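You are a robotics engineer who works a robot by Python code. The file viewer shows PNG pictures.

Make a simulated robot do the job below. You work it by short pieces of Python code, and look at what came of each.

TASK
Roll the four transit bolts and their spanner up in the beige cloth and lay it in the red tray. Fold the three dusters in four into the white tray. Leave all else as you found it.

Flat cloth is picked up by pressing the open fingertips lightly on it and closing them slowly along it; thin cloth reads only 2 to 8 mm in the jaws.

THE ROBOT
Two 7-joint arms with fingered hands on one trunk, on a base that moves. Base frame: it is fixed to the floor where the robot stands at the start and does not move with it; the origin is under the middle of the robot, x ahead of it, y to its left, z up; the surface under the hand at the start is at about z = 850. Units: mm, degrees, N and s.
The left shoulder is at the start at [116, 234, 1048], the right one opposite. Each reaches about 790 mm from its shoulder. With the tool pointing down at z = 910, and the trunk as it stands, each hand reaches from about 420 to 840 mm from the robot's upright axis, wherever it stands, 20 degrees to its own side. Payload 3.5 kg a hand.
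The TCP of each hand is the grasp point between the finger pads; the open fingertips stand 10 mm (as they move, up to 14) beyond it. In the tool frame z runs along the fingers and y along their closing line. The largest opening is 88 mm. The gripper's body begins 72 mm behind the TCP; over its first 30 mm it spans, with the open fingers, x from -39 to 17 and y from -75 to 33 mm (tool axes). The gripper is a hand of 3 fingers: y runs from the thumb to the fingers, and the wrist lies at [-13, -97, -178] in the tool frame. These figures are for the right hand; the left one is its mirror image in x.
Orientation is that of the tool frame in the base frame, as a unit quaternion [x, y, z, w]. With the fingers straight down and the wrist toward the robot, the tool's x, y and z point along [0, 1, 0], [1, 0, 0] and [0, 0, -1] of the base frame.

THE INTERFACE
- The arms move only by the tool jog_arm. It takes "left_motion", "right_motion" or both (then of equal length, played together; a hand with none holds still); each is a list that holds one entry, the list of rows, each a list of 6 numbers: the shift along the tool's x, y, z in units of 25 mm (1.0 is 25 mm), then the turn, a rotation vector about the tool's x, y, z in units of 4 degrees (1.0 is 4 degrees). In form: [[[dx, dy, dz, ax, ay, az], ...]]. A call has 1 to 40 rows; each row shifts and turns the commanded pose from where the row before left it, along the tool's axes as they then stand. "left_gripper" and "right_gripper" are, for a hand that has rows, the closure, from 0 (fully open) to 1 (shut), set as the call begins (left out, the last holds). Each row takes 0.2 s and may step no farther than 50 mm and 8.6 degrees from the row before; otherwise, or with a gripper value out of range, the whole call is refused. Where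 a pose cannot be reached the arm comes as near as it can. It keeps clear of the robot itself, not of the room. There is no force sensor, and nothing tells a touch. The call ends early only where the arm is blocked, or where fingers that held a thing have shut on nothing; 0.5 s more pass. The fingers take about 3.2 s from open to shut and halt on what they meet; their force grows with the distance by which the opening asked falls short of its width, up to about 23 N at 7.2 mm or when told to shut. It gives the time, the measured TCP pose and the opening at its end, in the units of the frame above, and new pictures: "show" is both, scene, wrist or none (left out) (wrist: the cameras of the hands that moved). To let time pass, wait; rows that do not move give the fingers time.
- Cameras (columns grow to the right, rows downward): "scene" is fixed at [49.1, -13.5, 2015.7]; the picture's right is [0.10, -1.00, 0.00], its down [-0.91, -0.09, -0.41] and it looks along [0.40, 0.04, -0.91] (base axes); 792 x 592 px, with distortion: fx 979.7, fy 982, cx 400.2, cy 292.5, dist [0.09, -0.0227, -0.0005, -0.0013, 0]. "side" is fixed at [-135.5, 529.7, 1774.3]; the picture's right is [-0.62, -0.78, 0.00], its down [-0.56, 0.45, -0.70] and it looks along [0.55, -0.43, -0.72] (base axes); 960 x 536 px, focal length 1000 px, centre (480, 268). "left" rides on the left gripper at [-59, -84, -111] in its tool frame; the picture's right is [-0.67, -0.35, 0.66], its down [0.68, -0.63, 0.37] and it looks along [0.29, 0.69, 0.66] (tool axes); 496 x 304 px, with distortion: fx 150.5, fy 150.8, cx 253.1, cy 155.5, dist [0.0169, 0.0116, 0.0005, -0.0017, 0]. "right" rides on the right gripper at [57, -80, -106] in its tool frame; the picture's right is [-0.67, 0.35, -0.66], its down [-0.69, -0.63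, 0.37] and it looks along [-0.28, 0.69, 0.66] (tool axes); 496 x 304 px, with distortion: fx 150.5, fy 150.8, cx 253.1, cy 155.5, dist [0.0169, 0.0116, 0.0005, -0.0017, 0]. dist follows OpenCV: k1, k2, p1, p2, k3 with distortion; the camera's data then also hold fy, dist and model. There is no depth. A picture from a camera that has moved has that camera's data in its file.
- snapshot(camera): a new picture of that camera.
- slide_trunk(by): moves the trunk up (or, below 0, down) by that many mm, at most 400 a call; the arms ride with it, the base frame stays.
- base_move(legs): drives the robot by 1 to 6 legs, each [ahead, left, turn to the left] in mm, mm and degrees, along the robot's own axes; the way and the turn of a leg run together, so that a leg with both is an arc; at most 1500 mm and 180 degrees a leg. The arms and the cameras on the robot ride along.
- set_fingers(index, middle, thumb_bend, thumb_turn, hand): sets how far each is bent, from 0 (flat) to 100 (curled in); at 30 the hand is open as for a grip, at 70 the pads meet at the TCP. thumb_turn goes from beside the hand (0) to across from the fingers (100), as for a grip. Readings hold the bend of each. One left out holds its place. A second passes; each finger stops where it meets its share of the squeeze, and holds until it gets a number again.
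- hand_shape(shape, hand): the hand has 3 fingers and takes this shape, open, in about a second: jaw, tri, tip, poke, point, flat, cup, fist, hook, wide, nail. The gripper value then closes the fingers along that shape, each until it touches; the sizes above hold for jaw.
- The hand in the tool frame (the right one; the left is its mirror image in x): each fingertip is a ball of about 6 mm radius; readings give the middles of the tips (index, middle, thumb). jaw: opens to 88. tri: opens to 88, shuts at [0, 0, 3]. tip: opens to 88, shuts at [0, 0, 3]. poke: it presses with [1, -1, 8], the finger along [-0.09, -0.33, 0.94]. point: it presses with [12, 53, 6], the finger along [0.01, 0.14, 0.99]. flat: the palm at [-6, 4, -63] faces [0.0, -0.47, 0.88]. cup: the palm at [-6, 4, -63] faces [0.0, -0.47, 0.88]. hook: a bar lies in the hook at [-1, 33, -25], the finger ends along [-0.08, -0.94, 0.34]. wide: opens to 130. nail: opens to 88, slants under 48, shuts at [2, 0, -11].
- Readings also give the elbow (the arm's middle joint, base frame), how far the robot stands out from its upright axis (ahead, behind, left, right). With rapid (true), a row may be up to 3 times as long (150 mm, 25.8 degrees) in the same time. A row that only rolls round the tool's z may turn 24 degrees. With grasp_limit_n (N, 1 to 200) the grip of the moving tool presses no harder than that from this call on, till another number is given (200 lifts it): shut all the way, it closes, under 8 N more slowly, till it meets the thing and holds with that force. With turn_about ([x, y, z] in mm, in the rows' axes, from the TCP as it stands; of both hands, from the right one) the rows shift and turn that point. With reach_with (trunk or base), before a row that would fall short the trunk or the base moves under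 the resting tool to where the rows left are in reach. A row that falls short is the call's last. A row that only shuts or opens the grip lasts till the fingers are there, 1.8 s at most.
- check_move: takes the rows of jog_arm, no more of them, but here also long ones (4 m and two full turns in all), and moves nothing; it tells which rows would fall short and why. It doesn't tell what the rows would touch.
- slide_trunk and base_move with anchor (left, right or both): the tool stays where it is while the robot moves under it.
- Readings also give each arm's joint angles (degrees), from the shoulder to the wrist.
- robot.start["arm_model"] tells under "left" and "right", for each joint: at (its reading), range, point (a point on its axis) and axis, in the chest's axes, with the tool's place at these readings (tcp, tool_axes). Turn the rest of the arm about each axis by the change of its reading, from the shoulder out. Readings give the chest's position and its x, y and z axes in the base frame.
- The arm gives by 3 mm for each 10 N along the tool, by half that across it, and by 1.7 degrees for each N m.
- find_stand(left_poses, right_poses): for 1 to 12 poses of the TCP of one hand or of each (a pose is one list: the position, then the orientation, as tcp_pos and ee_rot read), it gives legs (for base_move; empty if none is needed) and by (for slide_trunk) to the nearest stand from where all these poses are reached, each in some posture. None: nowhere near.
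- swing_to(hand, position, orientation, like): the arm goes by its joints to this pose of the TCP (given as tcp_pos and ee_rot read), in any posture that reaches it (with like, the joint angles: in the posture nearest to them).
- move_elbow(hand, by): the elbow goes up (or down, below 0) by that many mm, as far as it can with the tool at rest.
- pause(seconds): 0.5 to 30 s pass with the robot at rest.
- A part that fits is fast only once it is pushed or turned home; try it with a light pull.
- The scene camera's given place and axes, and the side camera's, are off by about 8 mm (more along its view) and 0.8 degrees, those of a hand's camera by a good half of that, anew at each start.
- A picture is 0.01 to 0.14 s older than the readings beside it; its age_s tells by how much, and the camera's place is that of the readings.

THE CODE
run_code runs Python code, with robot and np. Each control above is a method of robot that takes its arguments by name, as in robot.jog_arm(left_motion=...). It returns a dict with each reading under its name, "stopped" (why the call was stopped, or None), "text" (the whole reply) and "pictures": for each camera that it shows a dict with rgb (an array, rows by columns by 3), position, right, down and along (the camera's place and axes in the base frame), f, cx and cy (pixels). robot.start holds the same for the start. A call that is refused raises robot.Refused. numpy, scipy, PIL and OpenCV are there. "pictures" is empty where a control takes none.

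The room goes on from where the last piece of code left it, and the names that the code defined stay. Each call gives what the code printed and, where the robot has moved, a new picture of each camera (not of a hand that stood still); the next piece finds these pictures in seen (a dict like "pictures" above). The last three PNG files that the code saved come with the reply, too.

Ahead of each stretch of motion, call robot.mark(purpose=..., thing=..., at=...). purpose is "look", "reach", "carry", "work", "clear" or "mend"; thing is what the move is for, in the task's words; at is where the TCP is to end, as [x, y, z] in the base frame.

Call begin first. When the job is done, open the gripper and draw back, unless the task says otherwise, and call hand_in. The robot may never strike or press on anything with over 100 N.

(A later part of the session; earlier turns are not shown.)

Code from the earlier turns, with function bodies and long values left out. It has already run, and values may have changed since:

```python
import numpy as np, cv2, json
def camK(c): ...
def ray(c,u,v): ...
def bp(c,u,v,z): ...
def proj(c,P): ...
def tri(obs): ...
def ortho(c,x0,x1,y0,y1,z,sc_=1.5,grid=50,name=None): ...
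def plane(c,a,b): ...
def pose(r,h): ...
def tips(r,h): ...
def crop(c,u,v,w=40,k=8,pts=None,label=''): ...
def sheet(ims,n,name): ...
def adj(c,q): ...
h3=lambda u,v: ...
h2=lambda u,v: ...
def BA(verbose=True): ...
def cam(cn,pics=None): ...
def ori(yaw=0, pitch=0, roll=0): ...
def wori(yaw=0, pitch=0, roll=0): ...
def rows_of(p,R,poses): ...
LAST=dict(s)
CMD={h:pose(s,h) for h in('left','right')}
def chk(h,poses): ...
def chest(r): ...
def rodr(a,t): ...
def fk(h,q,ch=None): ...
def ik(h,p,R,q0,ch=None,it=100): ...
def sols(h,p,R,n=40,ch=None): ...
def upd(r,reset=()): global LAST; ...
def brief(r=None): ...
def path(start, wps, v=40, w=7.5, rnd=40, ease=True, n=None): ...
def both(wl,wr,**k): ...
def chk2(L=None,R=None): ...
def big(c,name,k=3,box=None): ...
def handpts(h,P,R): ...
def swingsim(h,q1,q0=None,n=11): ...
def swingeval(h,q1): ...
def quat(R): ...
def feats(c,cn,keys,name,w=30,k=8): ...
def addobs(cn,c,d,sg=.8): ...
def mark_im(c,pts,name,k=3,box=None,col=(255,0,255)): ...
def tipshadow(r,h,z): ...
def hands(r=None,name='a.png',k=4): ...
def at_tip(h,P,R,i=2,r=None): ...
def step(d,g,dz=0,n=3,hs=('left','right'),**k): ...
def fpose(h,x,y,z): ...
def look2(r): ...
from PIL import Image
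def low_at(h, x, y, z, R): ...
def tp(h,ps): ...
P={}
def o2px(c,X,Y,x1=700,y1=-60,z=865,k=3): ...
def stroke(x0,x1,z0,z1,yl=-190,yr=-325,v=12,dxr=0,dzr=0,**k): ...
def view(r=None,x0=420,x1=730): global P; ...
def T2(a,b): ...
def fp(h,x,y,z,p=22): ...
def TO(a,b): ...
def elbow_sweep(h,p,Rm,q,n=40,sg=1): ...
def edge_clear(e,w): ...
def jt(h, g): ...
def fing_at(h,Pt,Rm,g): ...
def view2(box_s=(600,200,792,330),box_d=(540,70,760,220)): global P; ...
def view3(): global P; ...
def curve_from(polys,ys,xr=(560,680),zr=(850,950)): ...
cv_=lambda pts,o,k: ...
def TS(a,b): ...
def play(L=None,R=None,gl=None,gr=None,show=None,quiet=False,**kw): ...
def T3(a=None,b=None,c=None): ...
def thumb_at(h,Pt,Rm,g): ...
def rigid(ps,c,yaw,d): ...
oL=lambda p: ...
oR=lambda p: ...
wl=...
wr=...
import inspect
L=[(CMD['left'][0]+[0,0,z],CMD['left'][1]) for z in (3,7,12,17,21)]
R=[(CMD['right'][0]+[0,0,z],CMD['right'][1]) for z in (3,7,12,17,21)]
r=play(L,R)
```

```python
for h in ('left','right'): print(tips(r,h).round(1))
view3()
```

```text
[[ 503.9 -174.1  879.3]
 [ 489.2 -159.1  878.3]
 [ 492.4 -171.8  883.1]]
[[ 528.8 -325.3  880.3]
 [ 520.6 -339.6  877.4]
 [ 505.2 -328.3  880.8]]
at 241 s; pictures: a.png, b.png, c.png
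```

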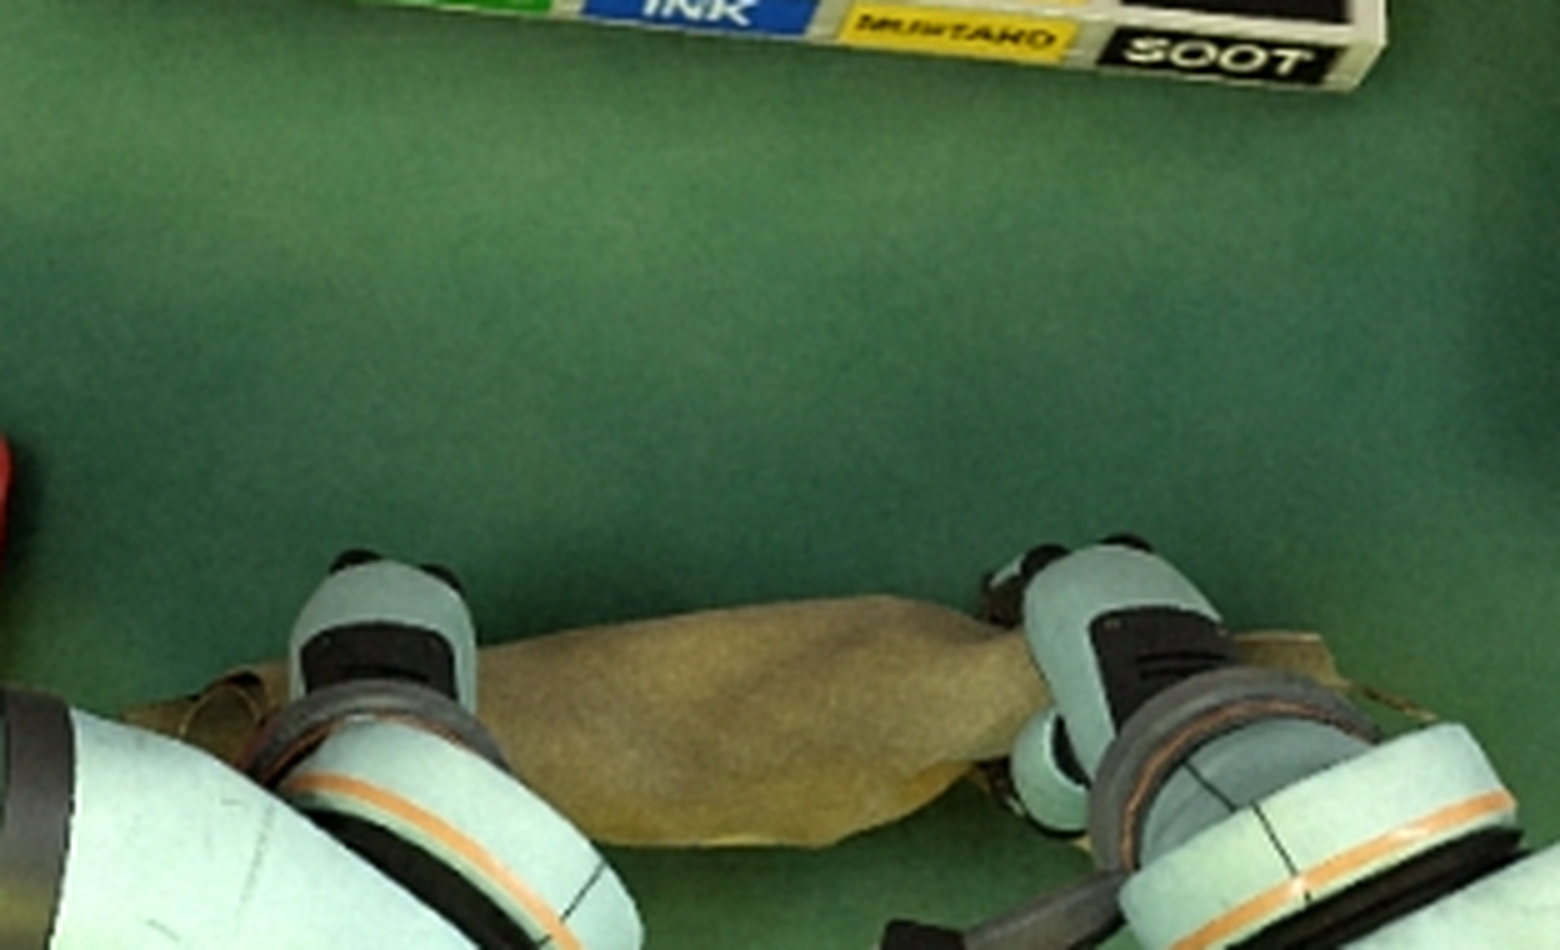

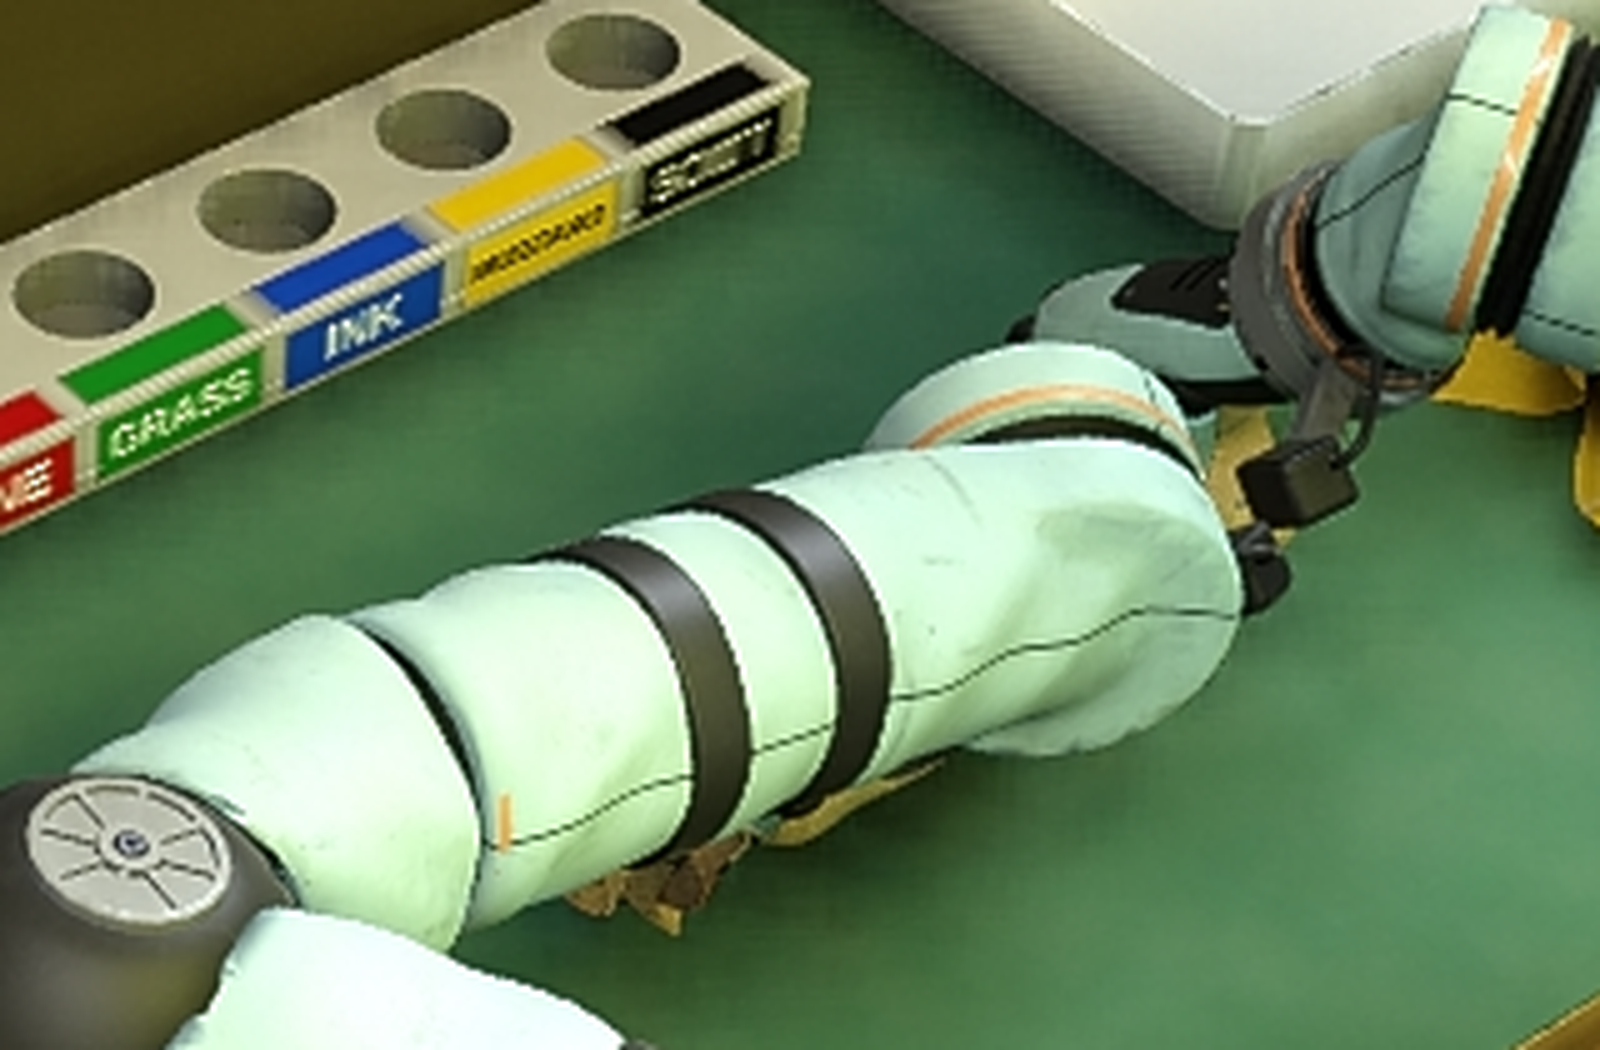

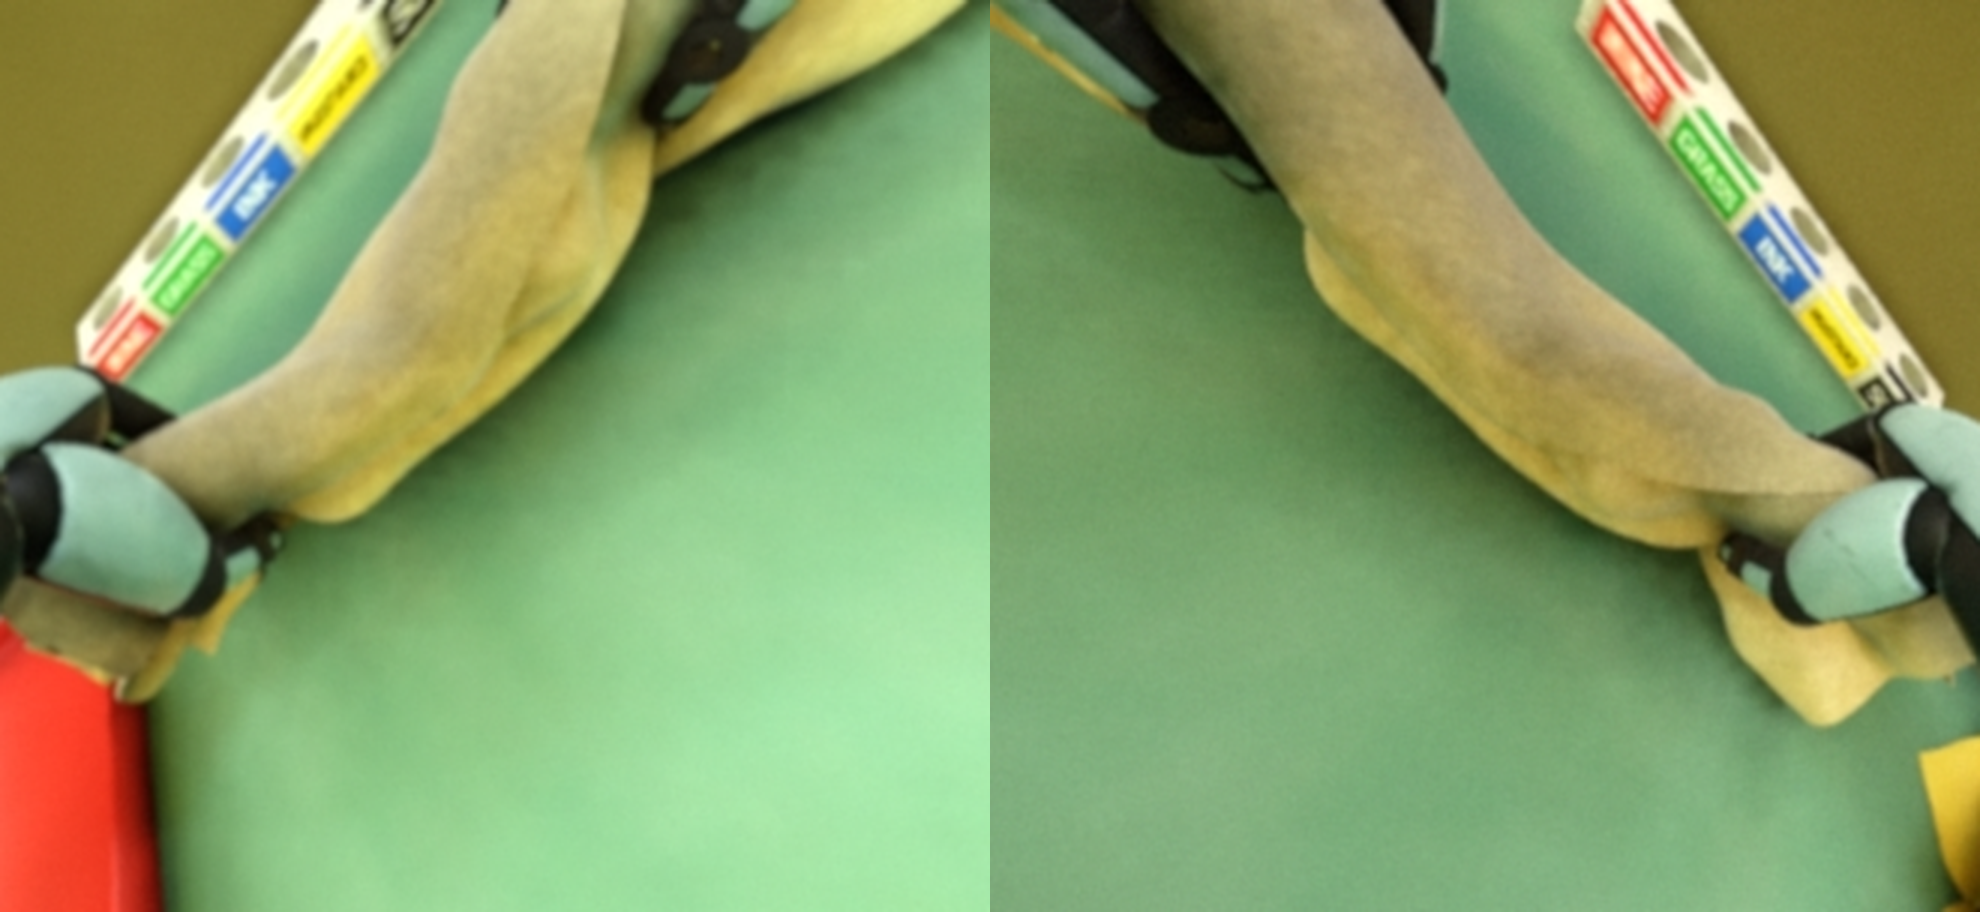

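```python
c=(CMD['left'][0]+CMD['right'][0])/2
robot.mark(purpose="carry",thing="the beige cloth roll with the bolts and spanner",at=[499,-249,915])
L=[rigid(CMD['left'],c,-8*u,[0,0,34*u]) for u in (.1,.25,.45,.65,.82,.94,1)]
R=[rigid(CMD['right'],c,-8*u,[0,0,34*u]) for u in (.1,.25,.45,.65,.82,.94,1)]
print(chk2(L,R))
r=play(L,R)
for h in ('left','right'): print(tips(r,h).round(1))
view3()
```

```text
every row is in reach
t 242.7 stopped None base [-15.8, -239.5, 0.1] chest [44.0, -240.4, 1043.4]
  left [ 501.9 -168.2  915.5] err [ 0.6 -0.1  0.1] 0.2 w 7.0 q [108, 59, -76, 124, 92, -96, 116] el [358.0, 141.0, 1115.0]
  right [ 497.2 -330.7  915.6] err [ 0.6 -0.9  0.2] 0.4 w 11.7 q [129, 59, -101, 125, 93, -86, 129] el [340.0, -601.0, 1193.0]
[[ 514.3 -175.   913.7]
 [ 501.8 -158.1  912.7]
 [ 503.2 -171.1  917.5]]
[[ 515.4 -327.4  914.2]
 [ 504.6 -339.5  912.8]
 [ 498.9 -327.5  918.1]]
at 243 s; pictures: scene, right, left, side, a.png, b.png, c.png
```

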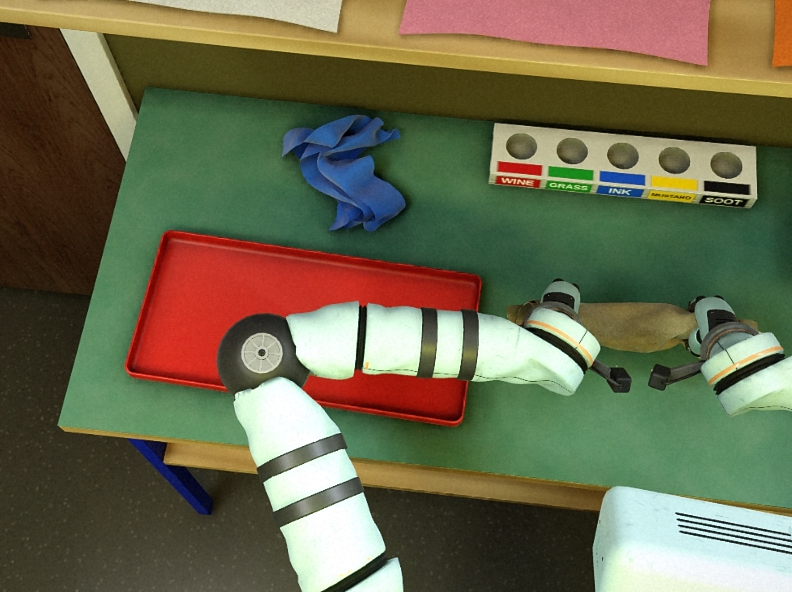

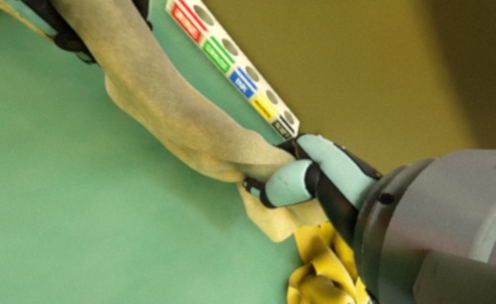

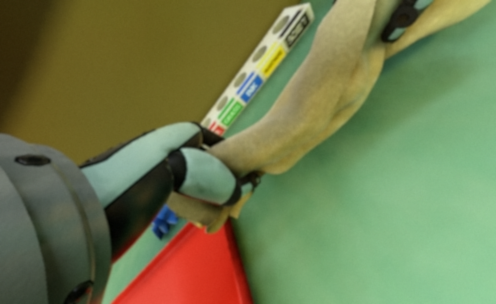

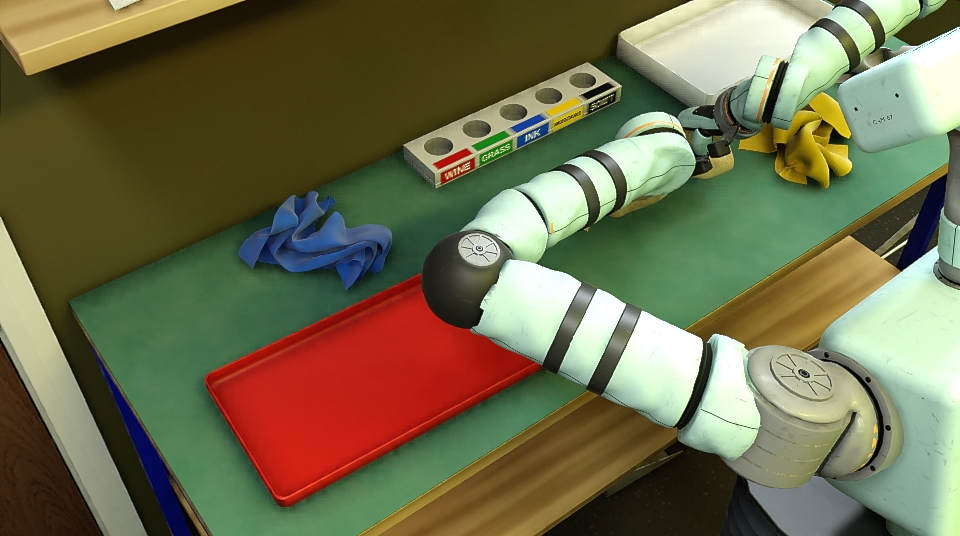

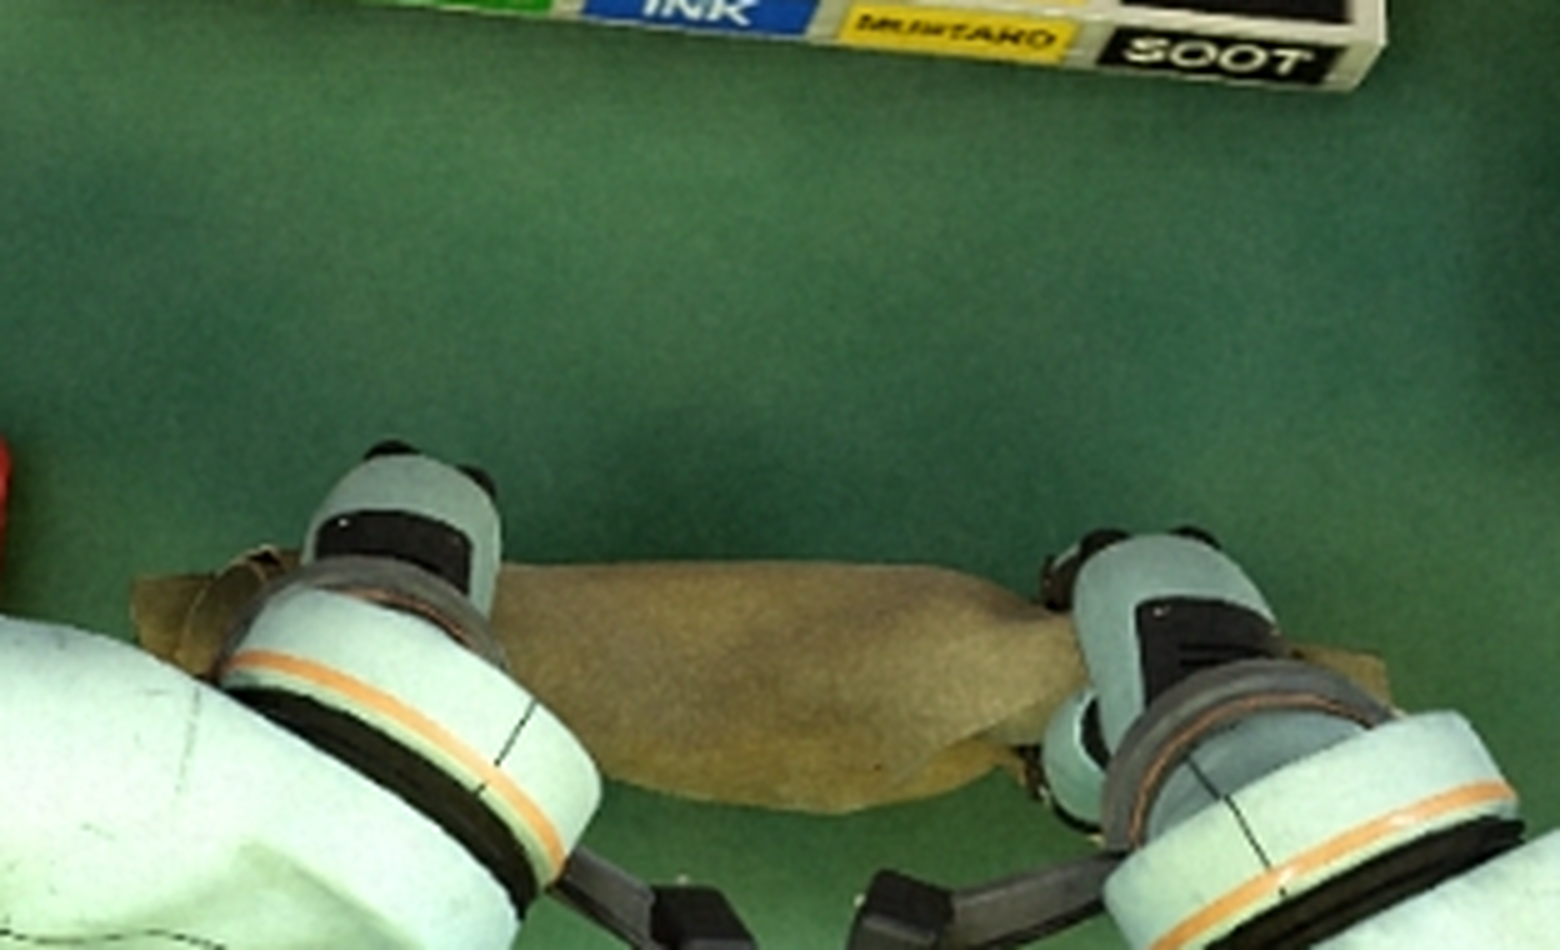

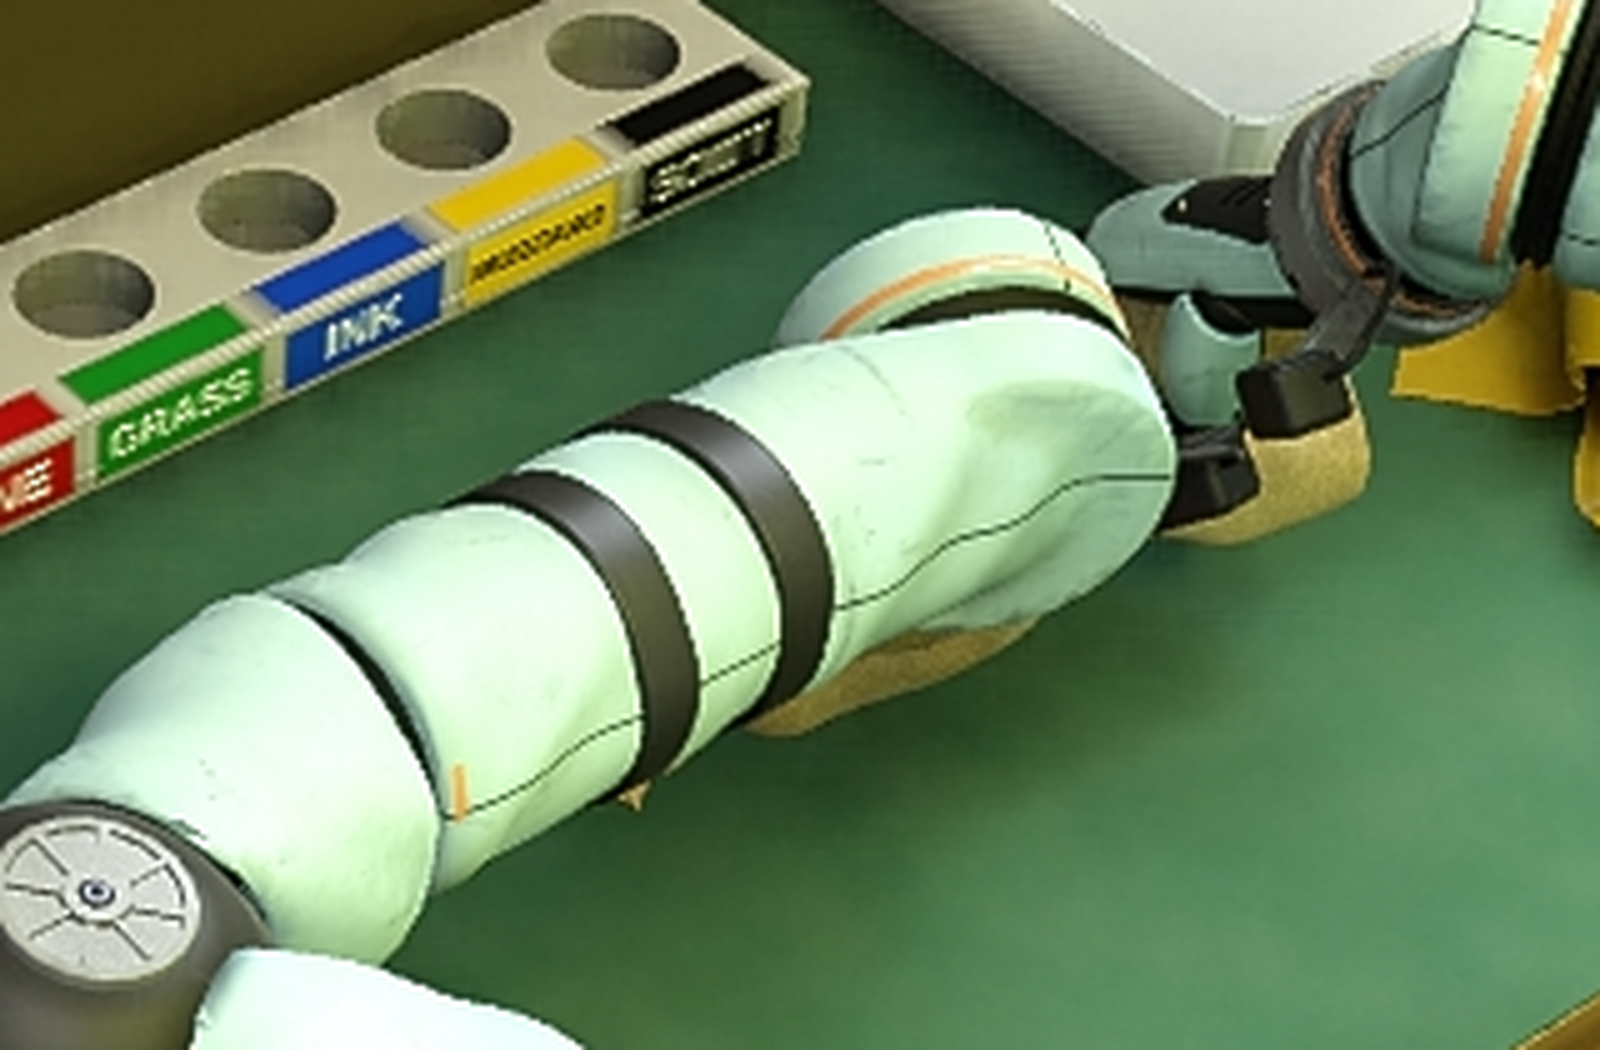

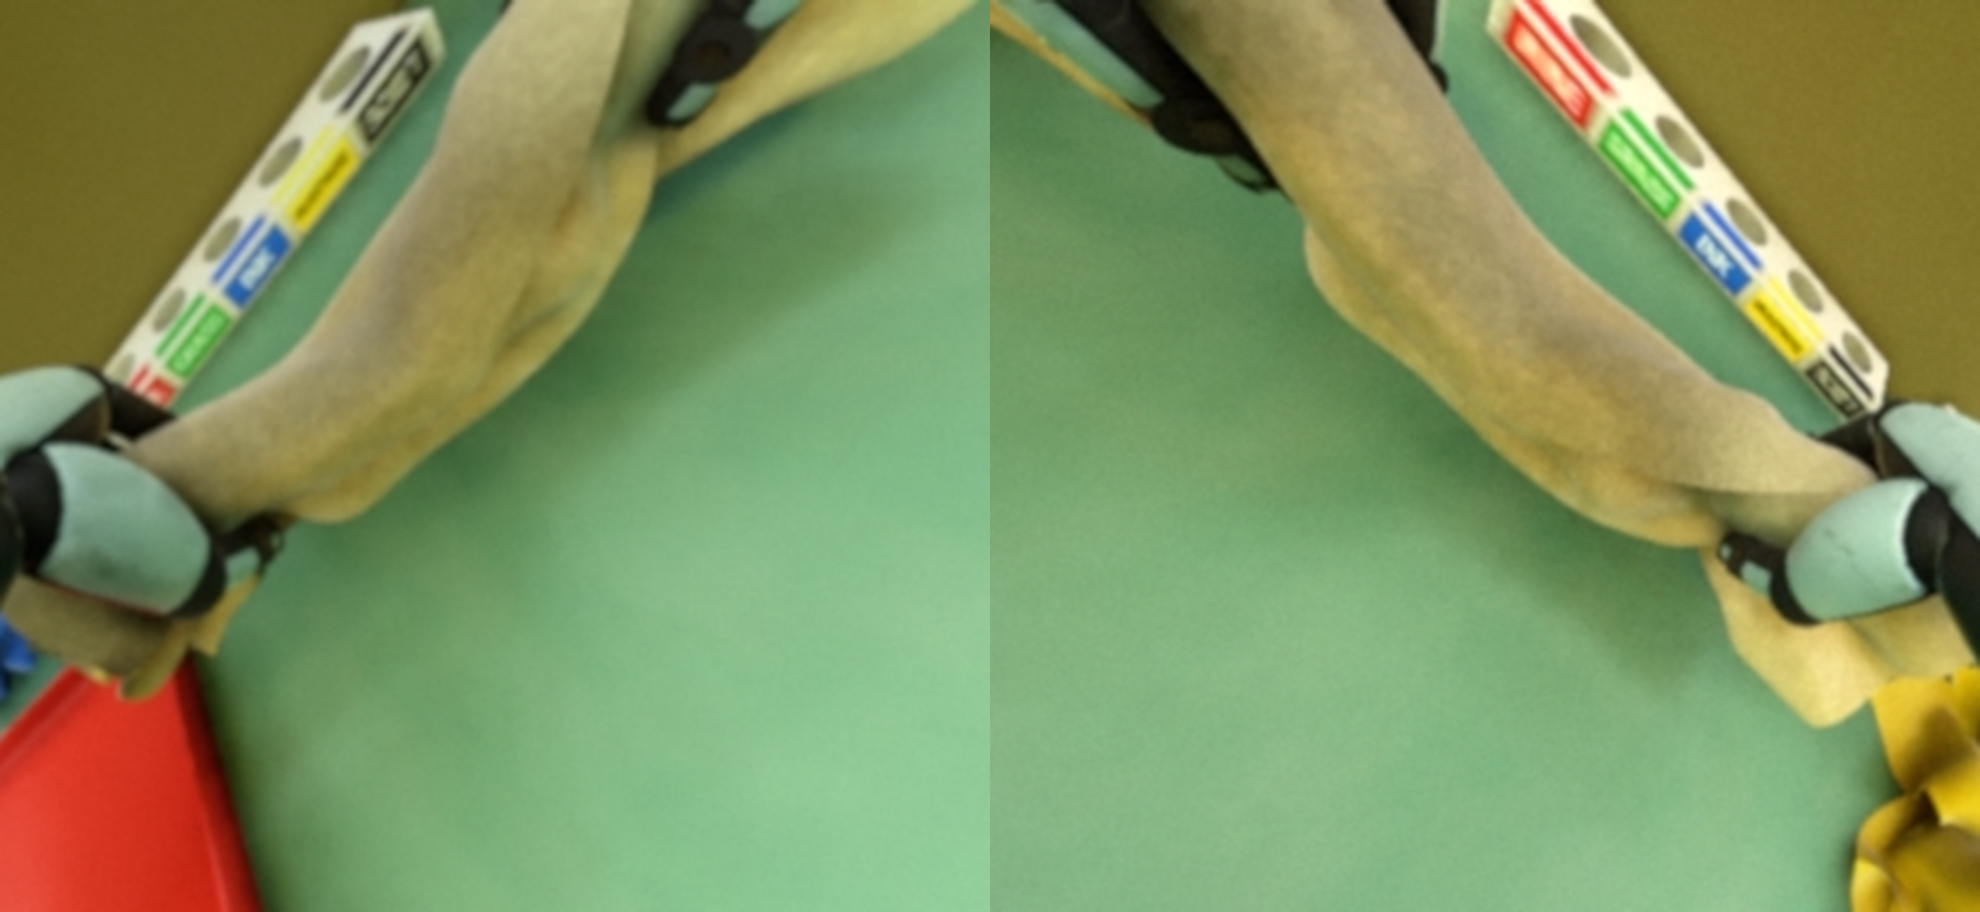

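```python
print(tri([(cam('right',P),276.7,241.7),(cam('side',P),731,168)]))
print(tri([(cam('left',P),166+215/3,652/3),(cam('side',P),460+638/5,70+808/5)]))
print(tri([(cam('left',P),166+335/3,520/3),(cam('right',P),(1315-990)/3,270/3)]))
```

```text
(array([ 469.3, -391.3,  902.6]), [np.float64(2.3686393954293896), np.float64(2.368639395429584)])
(array([ 485.9, -138.3,  916.7]), [np.float64(0.05881447805809914), np.float64(0.058814478058281064)])
(array([ 497.1, -190.8,  902. ]), [np.float64(0.5070055821830035), np.float64(0.507005582183153)])
at 243 s; pictures: none, as the robot has not moved
```

```python
r=robot.snapshot(camera='scene'); print(r['time_s'],r.get('robot x, y, heading'),r.get('left_tcp_pos'),r.get('right_tcp_pos'))
if r.get('robot x, y, heading') is None or r['robot x, y, heading'][1]<-200:
    robot.mark(purpose="carry",thing="the beige cloth roll to the red tray",at=[502,145,915])
    r=robot.base_move(legs=[[0,394,0]]); upd(r,reset=('left','right')); brief()
```

```text
Traceback (most recent call last):
  File "code116", line 1, in <module>
    r=robot.snapshot(camera='scene'); print(r['time_s'],r.get('robot x, y, heading'),r.get('left_tcp_pos'),r.get('right_tcp_pos'))
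                                            ~^^^^^^^^^^
KeyError: 'time_s'
at 243 s; pictures: none, as the robot has not moved
```

```python
robot.mark(purpose="carry",thing="the beige cloth roll to the red tray",at=[502,145,915])
r=robot.base_move(legs=[[0,394,0]]); upd(r,reset=('left','right')); brief()
```

```text
t 257.3 stopped None base [-12.8, 153.5, 0.0] chest [43.8, 156.1, 1043.4]
  left [501.6 228.1 915.1] err [0. 0. 0.] 0.0 w 7.0 q [108, 59, -76, 124, 92, -96, 116] el [358.0, 537.1, 1114.0]
  right [497.2  66.  915.3] err [0. 0. 0.] 0.0 w 11.7 q [129, 59, -101, 125, 93, -86, 129] el [340.0, -205.0, 1193.0]
at 257 s; pictures: scene, right, left, side
```

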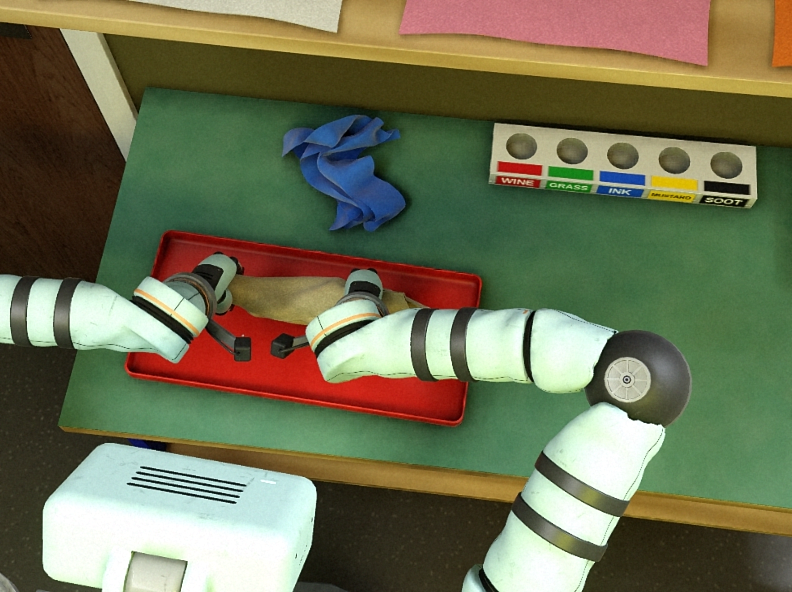

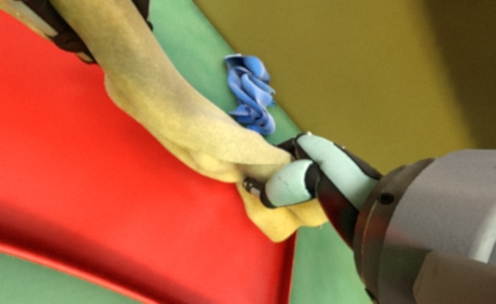

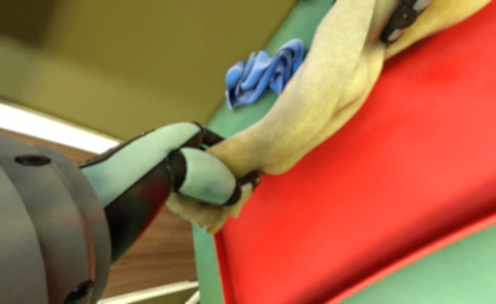

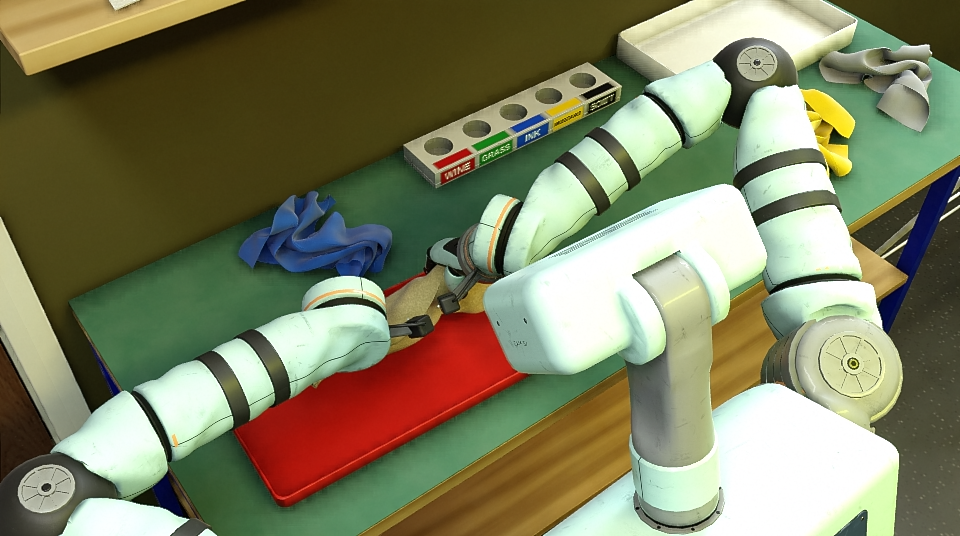

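```python
robot.mark(purpose="carry",thing="the beige cloth roll into the red tray",at=[503,146,866])
wl=[(np.array([506.5,227,866.]),CMD['left'][1])]; wr=[(np.array([501.5,65,866.]),CMD['right'][1])]
L,R=both(wl,wr,v=9)
print(chk2(L,R),len(L))
r=play(L,R)
for h in ('left','right'): print(tips(r,h).round(1))
def view4():
    global P
    P={n:robot.snapshot(camera=n)['pictures'][n] for n in ('scene','side','left','right')}
    big(P['scene'],'a.png',4,(110,200,500,440)); big(P['side'],'b.png',4,(190,220,600,510))
    Image.fromarray(np.hstack([mark_im(P['left'],None,None,3,(166,0,496,304)),mark_im(P['right'],None,None,3,(0,0,330,304))])).save('c.png')
view4()
```

```text
every row is in reach 7
t 259.1 stopped None base [-12.8, 153.2, 0.0] chest [43.3, 155.1, 1043.5]
  left [506.8 226.4 866.4] err [ 0.3 -0.6  0.4] 0.1 w 7.0 q [101, 57, -79, 123, 82, -93, 117] el [365.0, 535.0, 1082.0]
  right [502.   64.9 867.7] err [ 0.5 -0.1  1.7] 0.2 w 11.4 q [122, 56, -103, 124, 84, -85, 133] el [356.0, -200.0, 1164.0]
[[518.2 220.8 864.2]
 [506.7 236.5 863.6]
 [508.1 223.5 868.4]]
[[520.2  68.2 866.3]
 [509.2  56.3 863.7]
 [505.4  69.7 870.2]]
at 259 s; pictures: scene, right, left, side, a.png, b.png, c.png
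```

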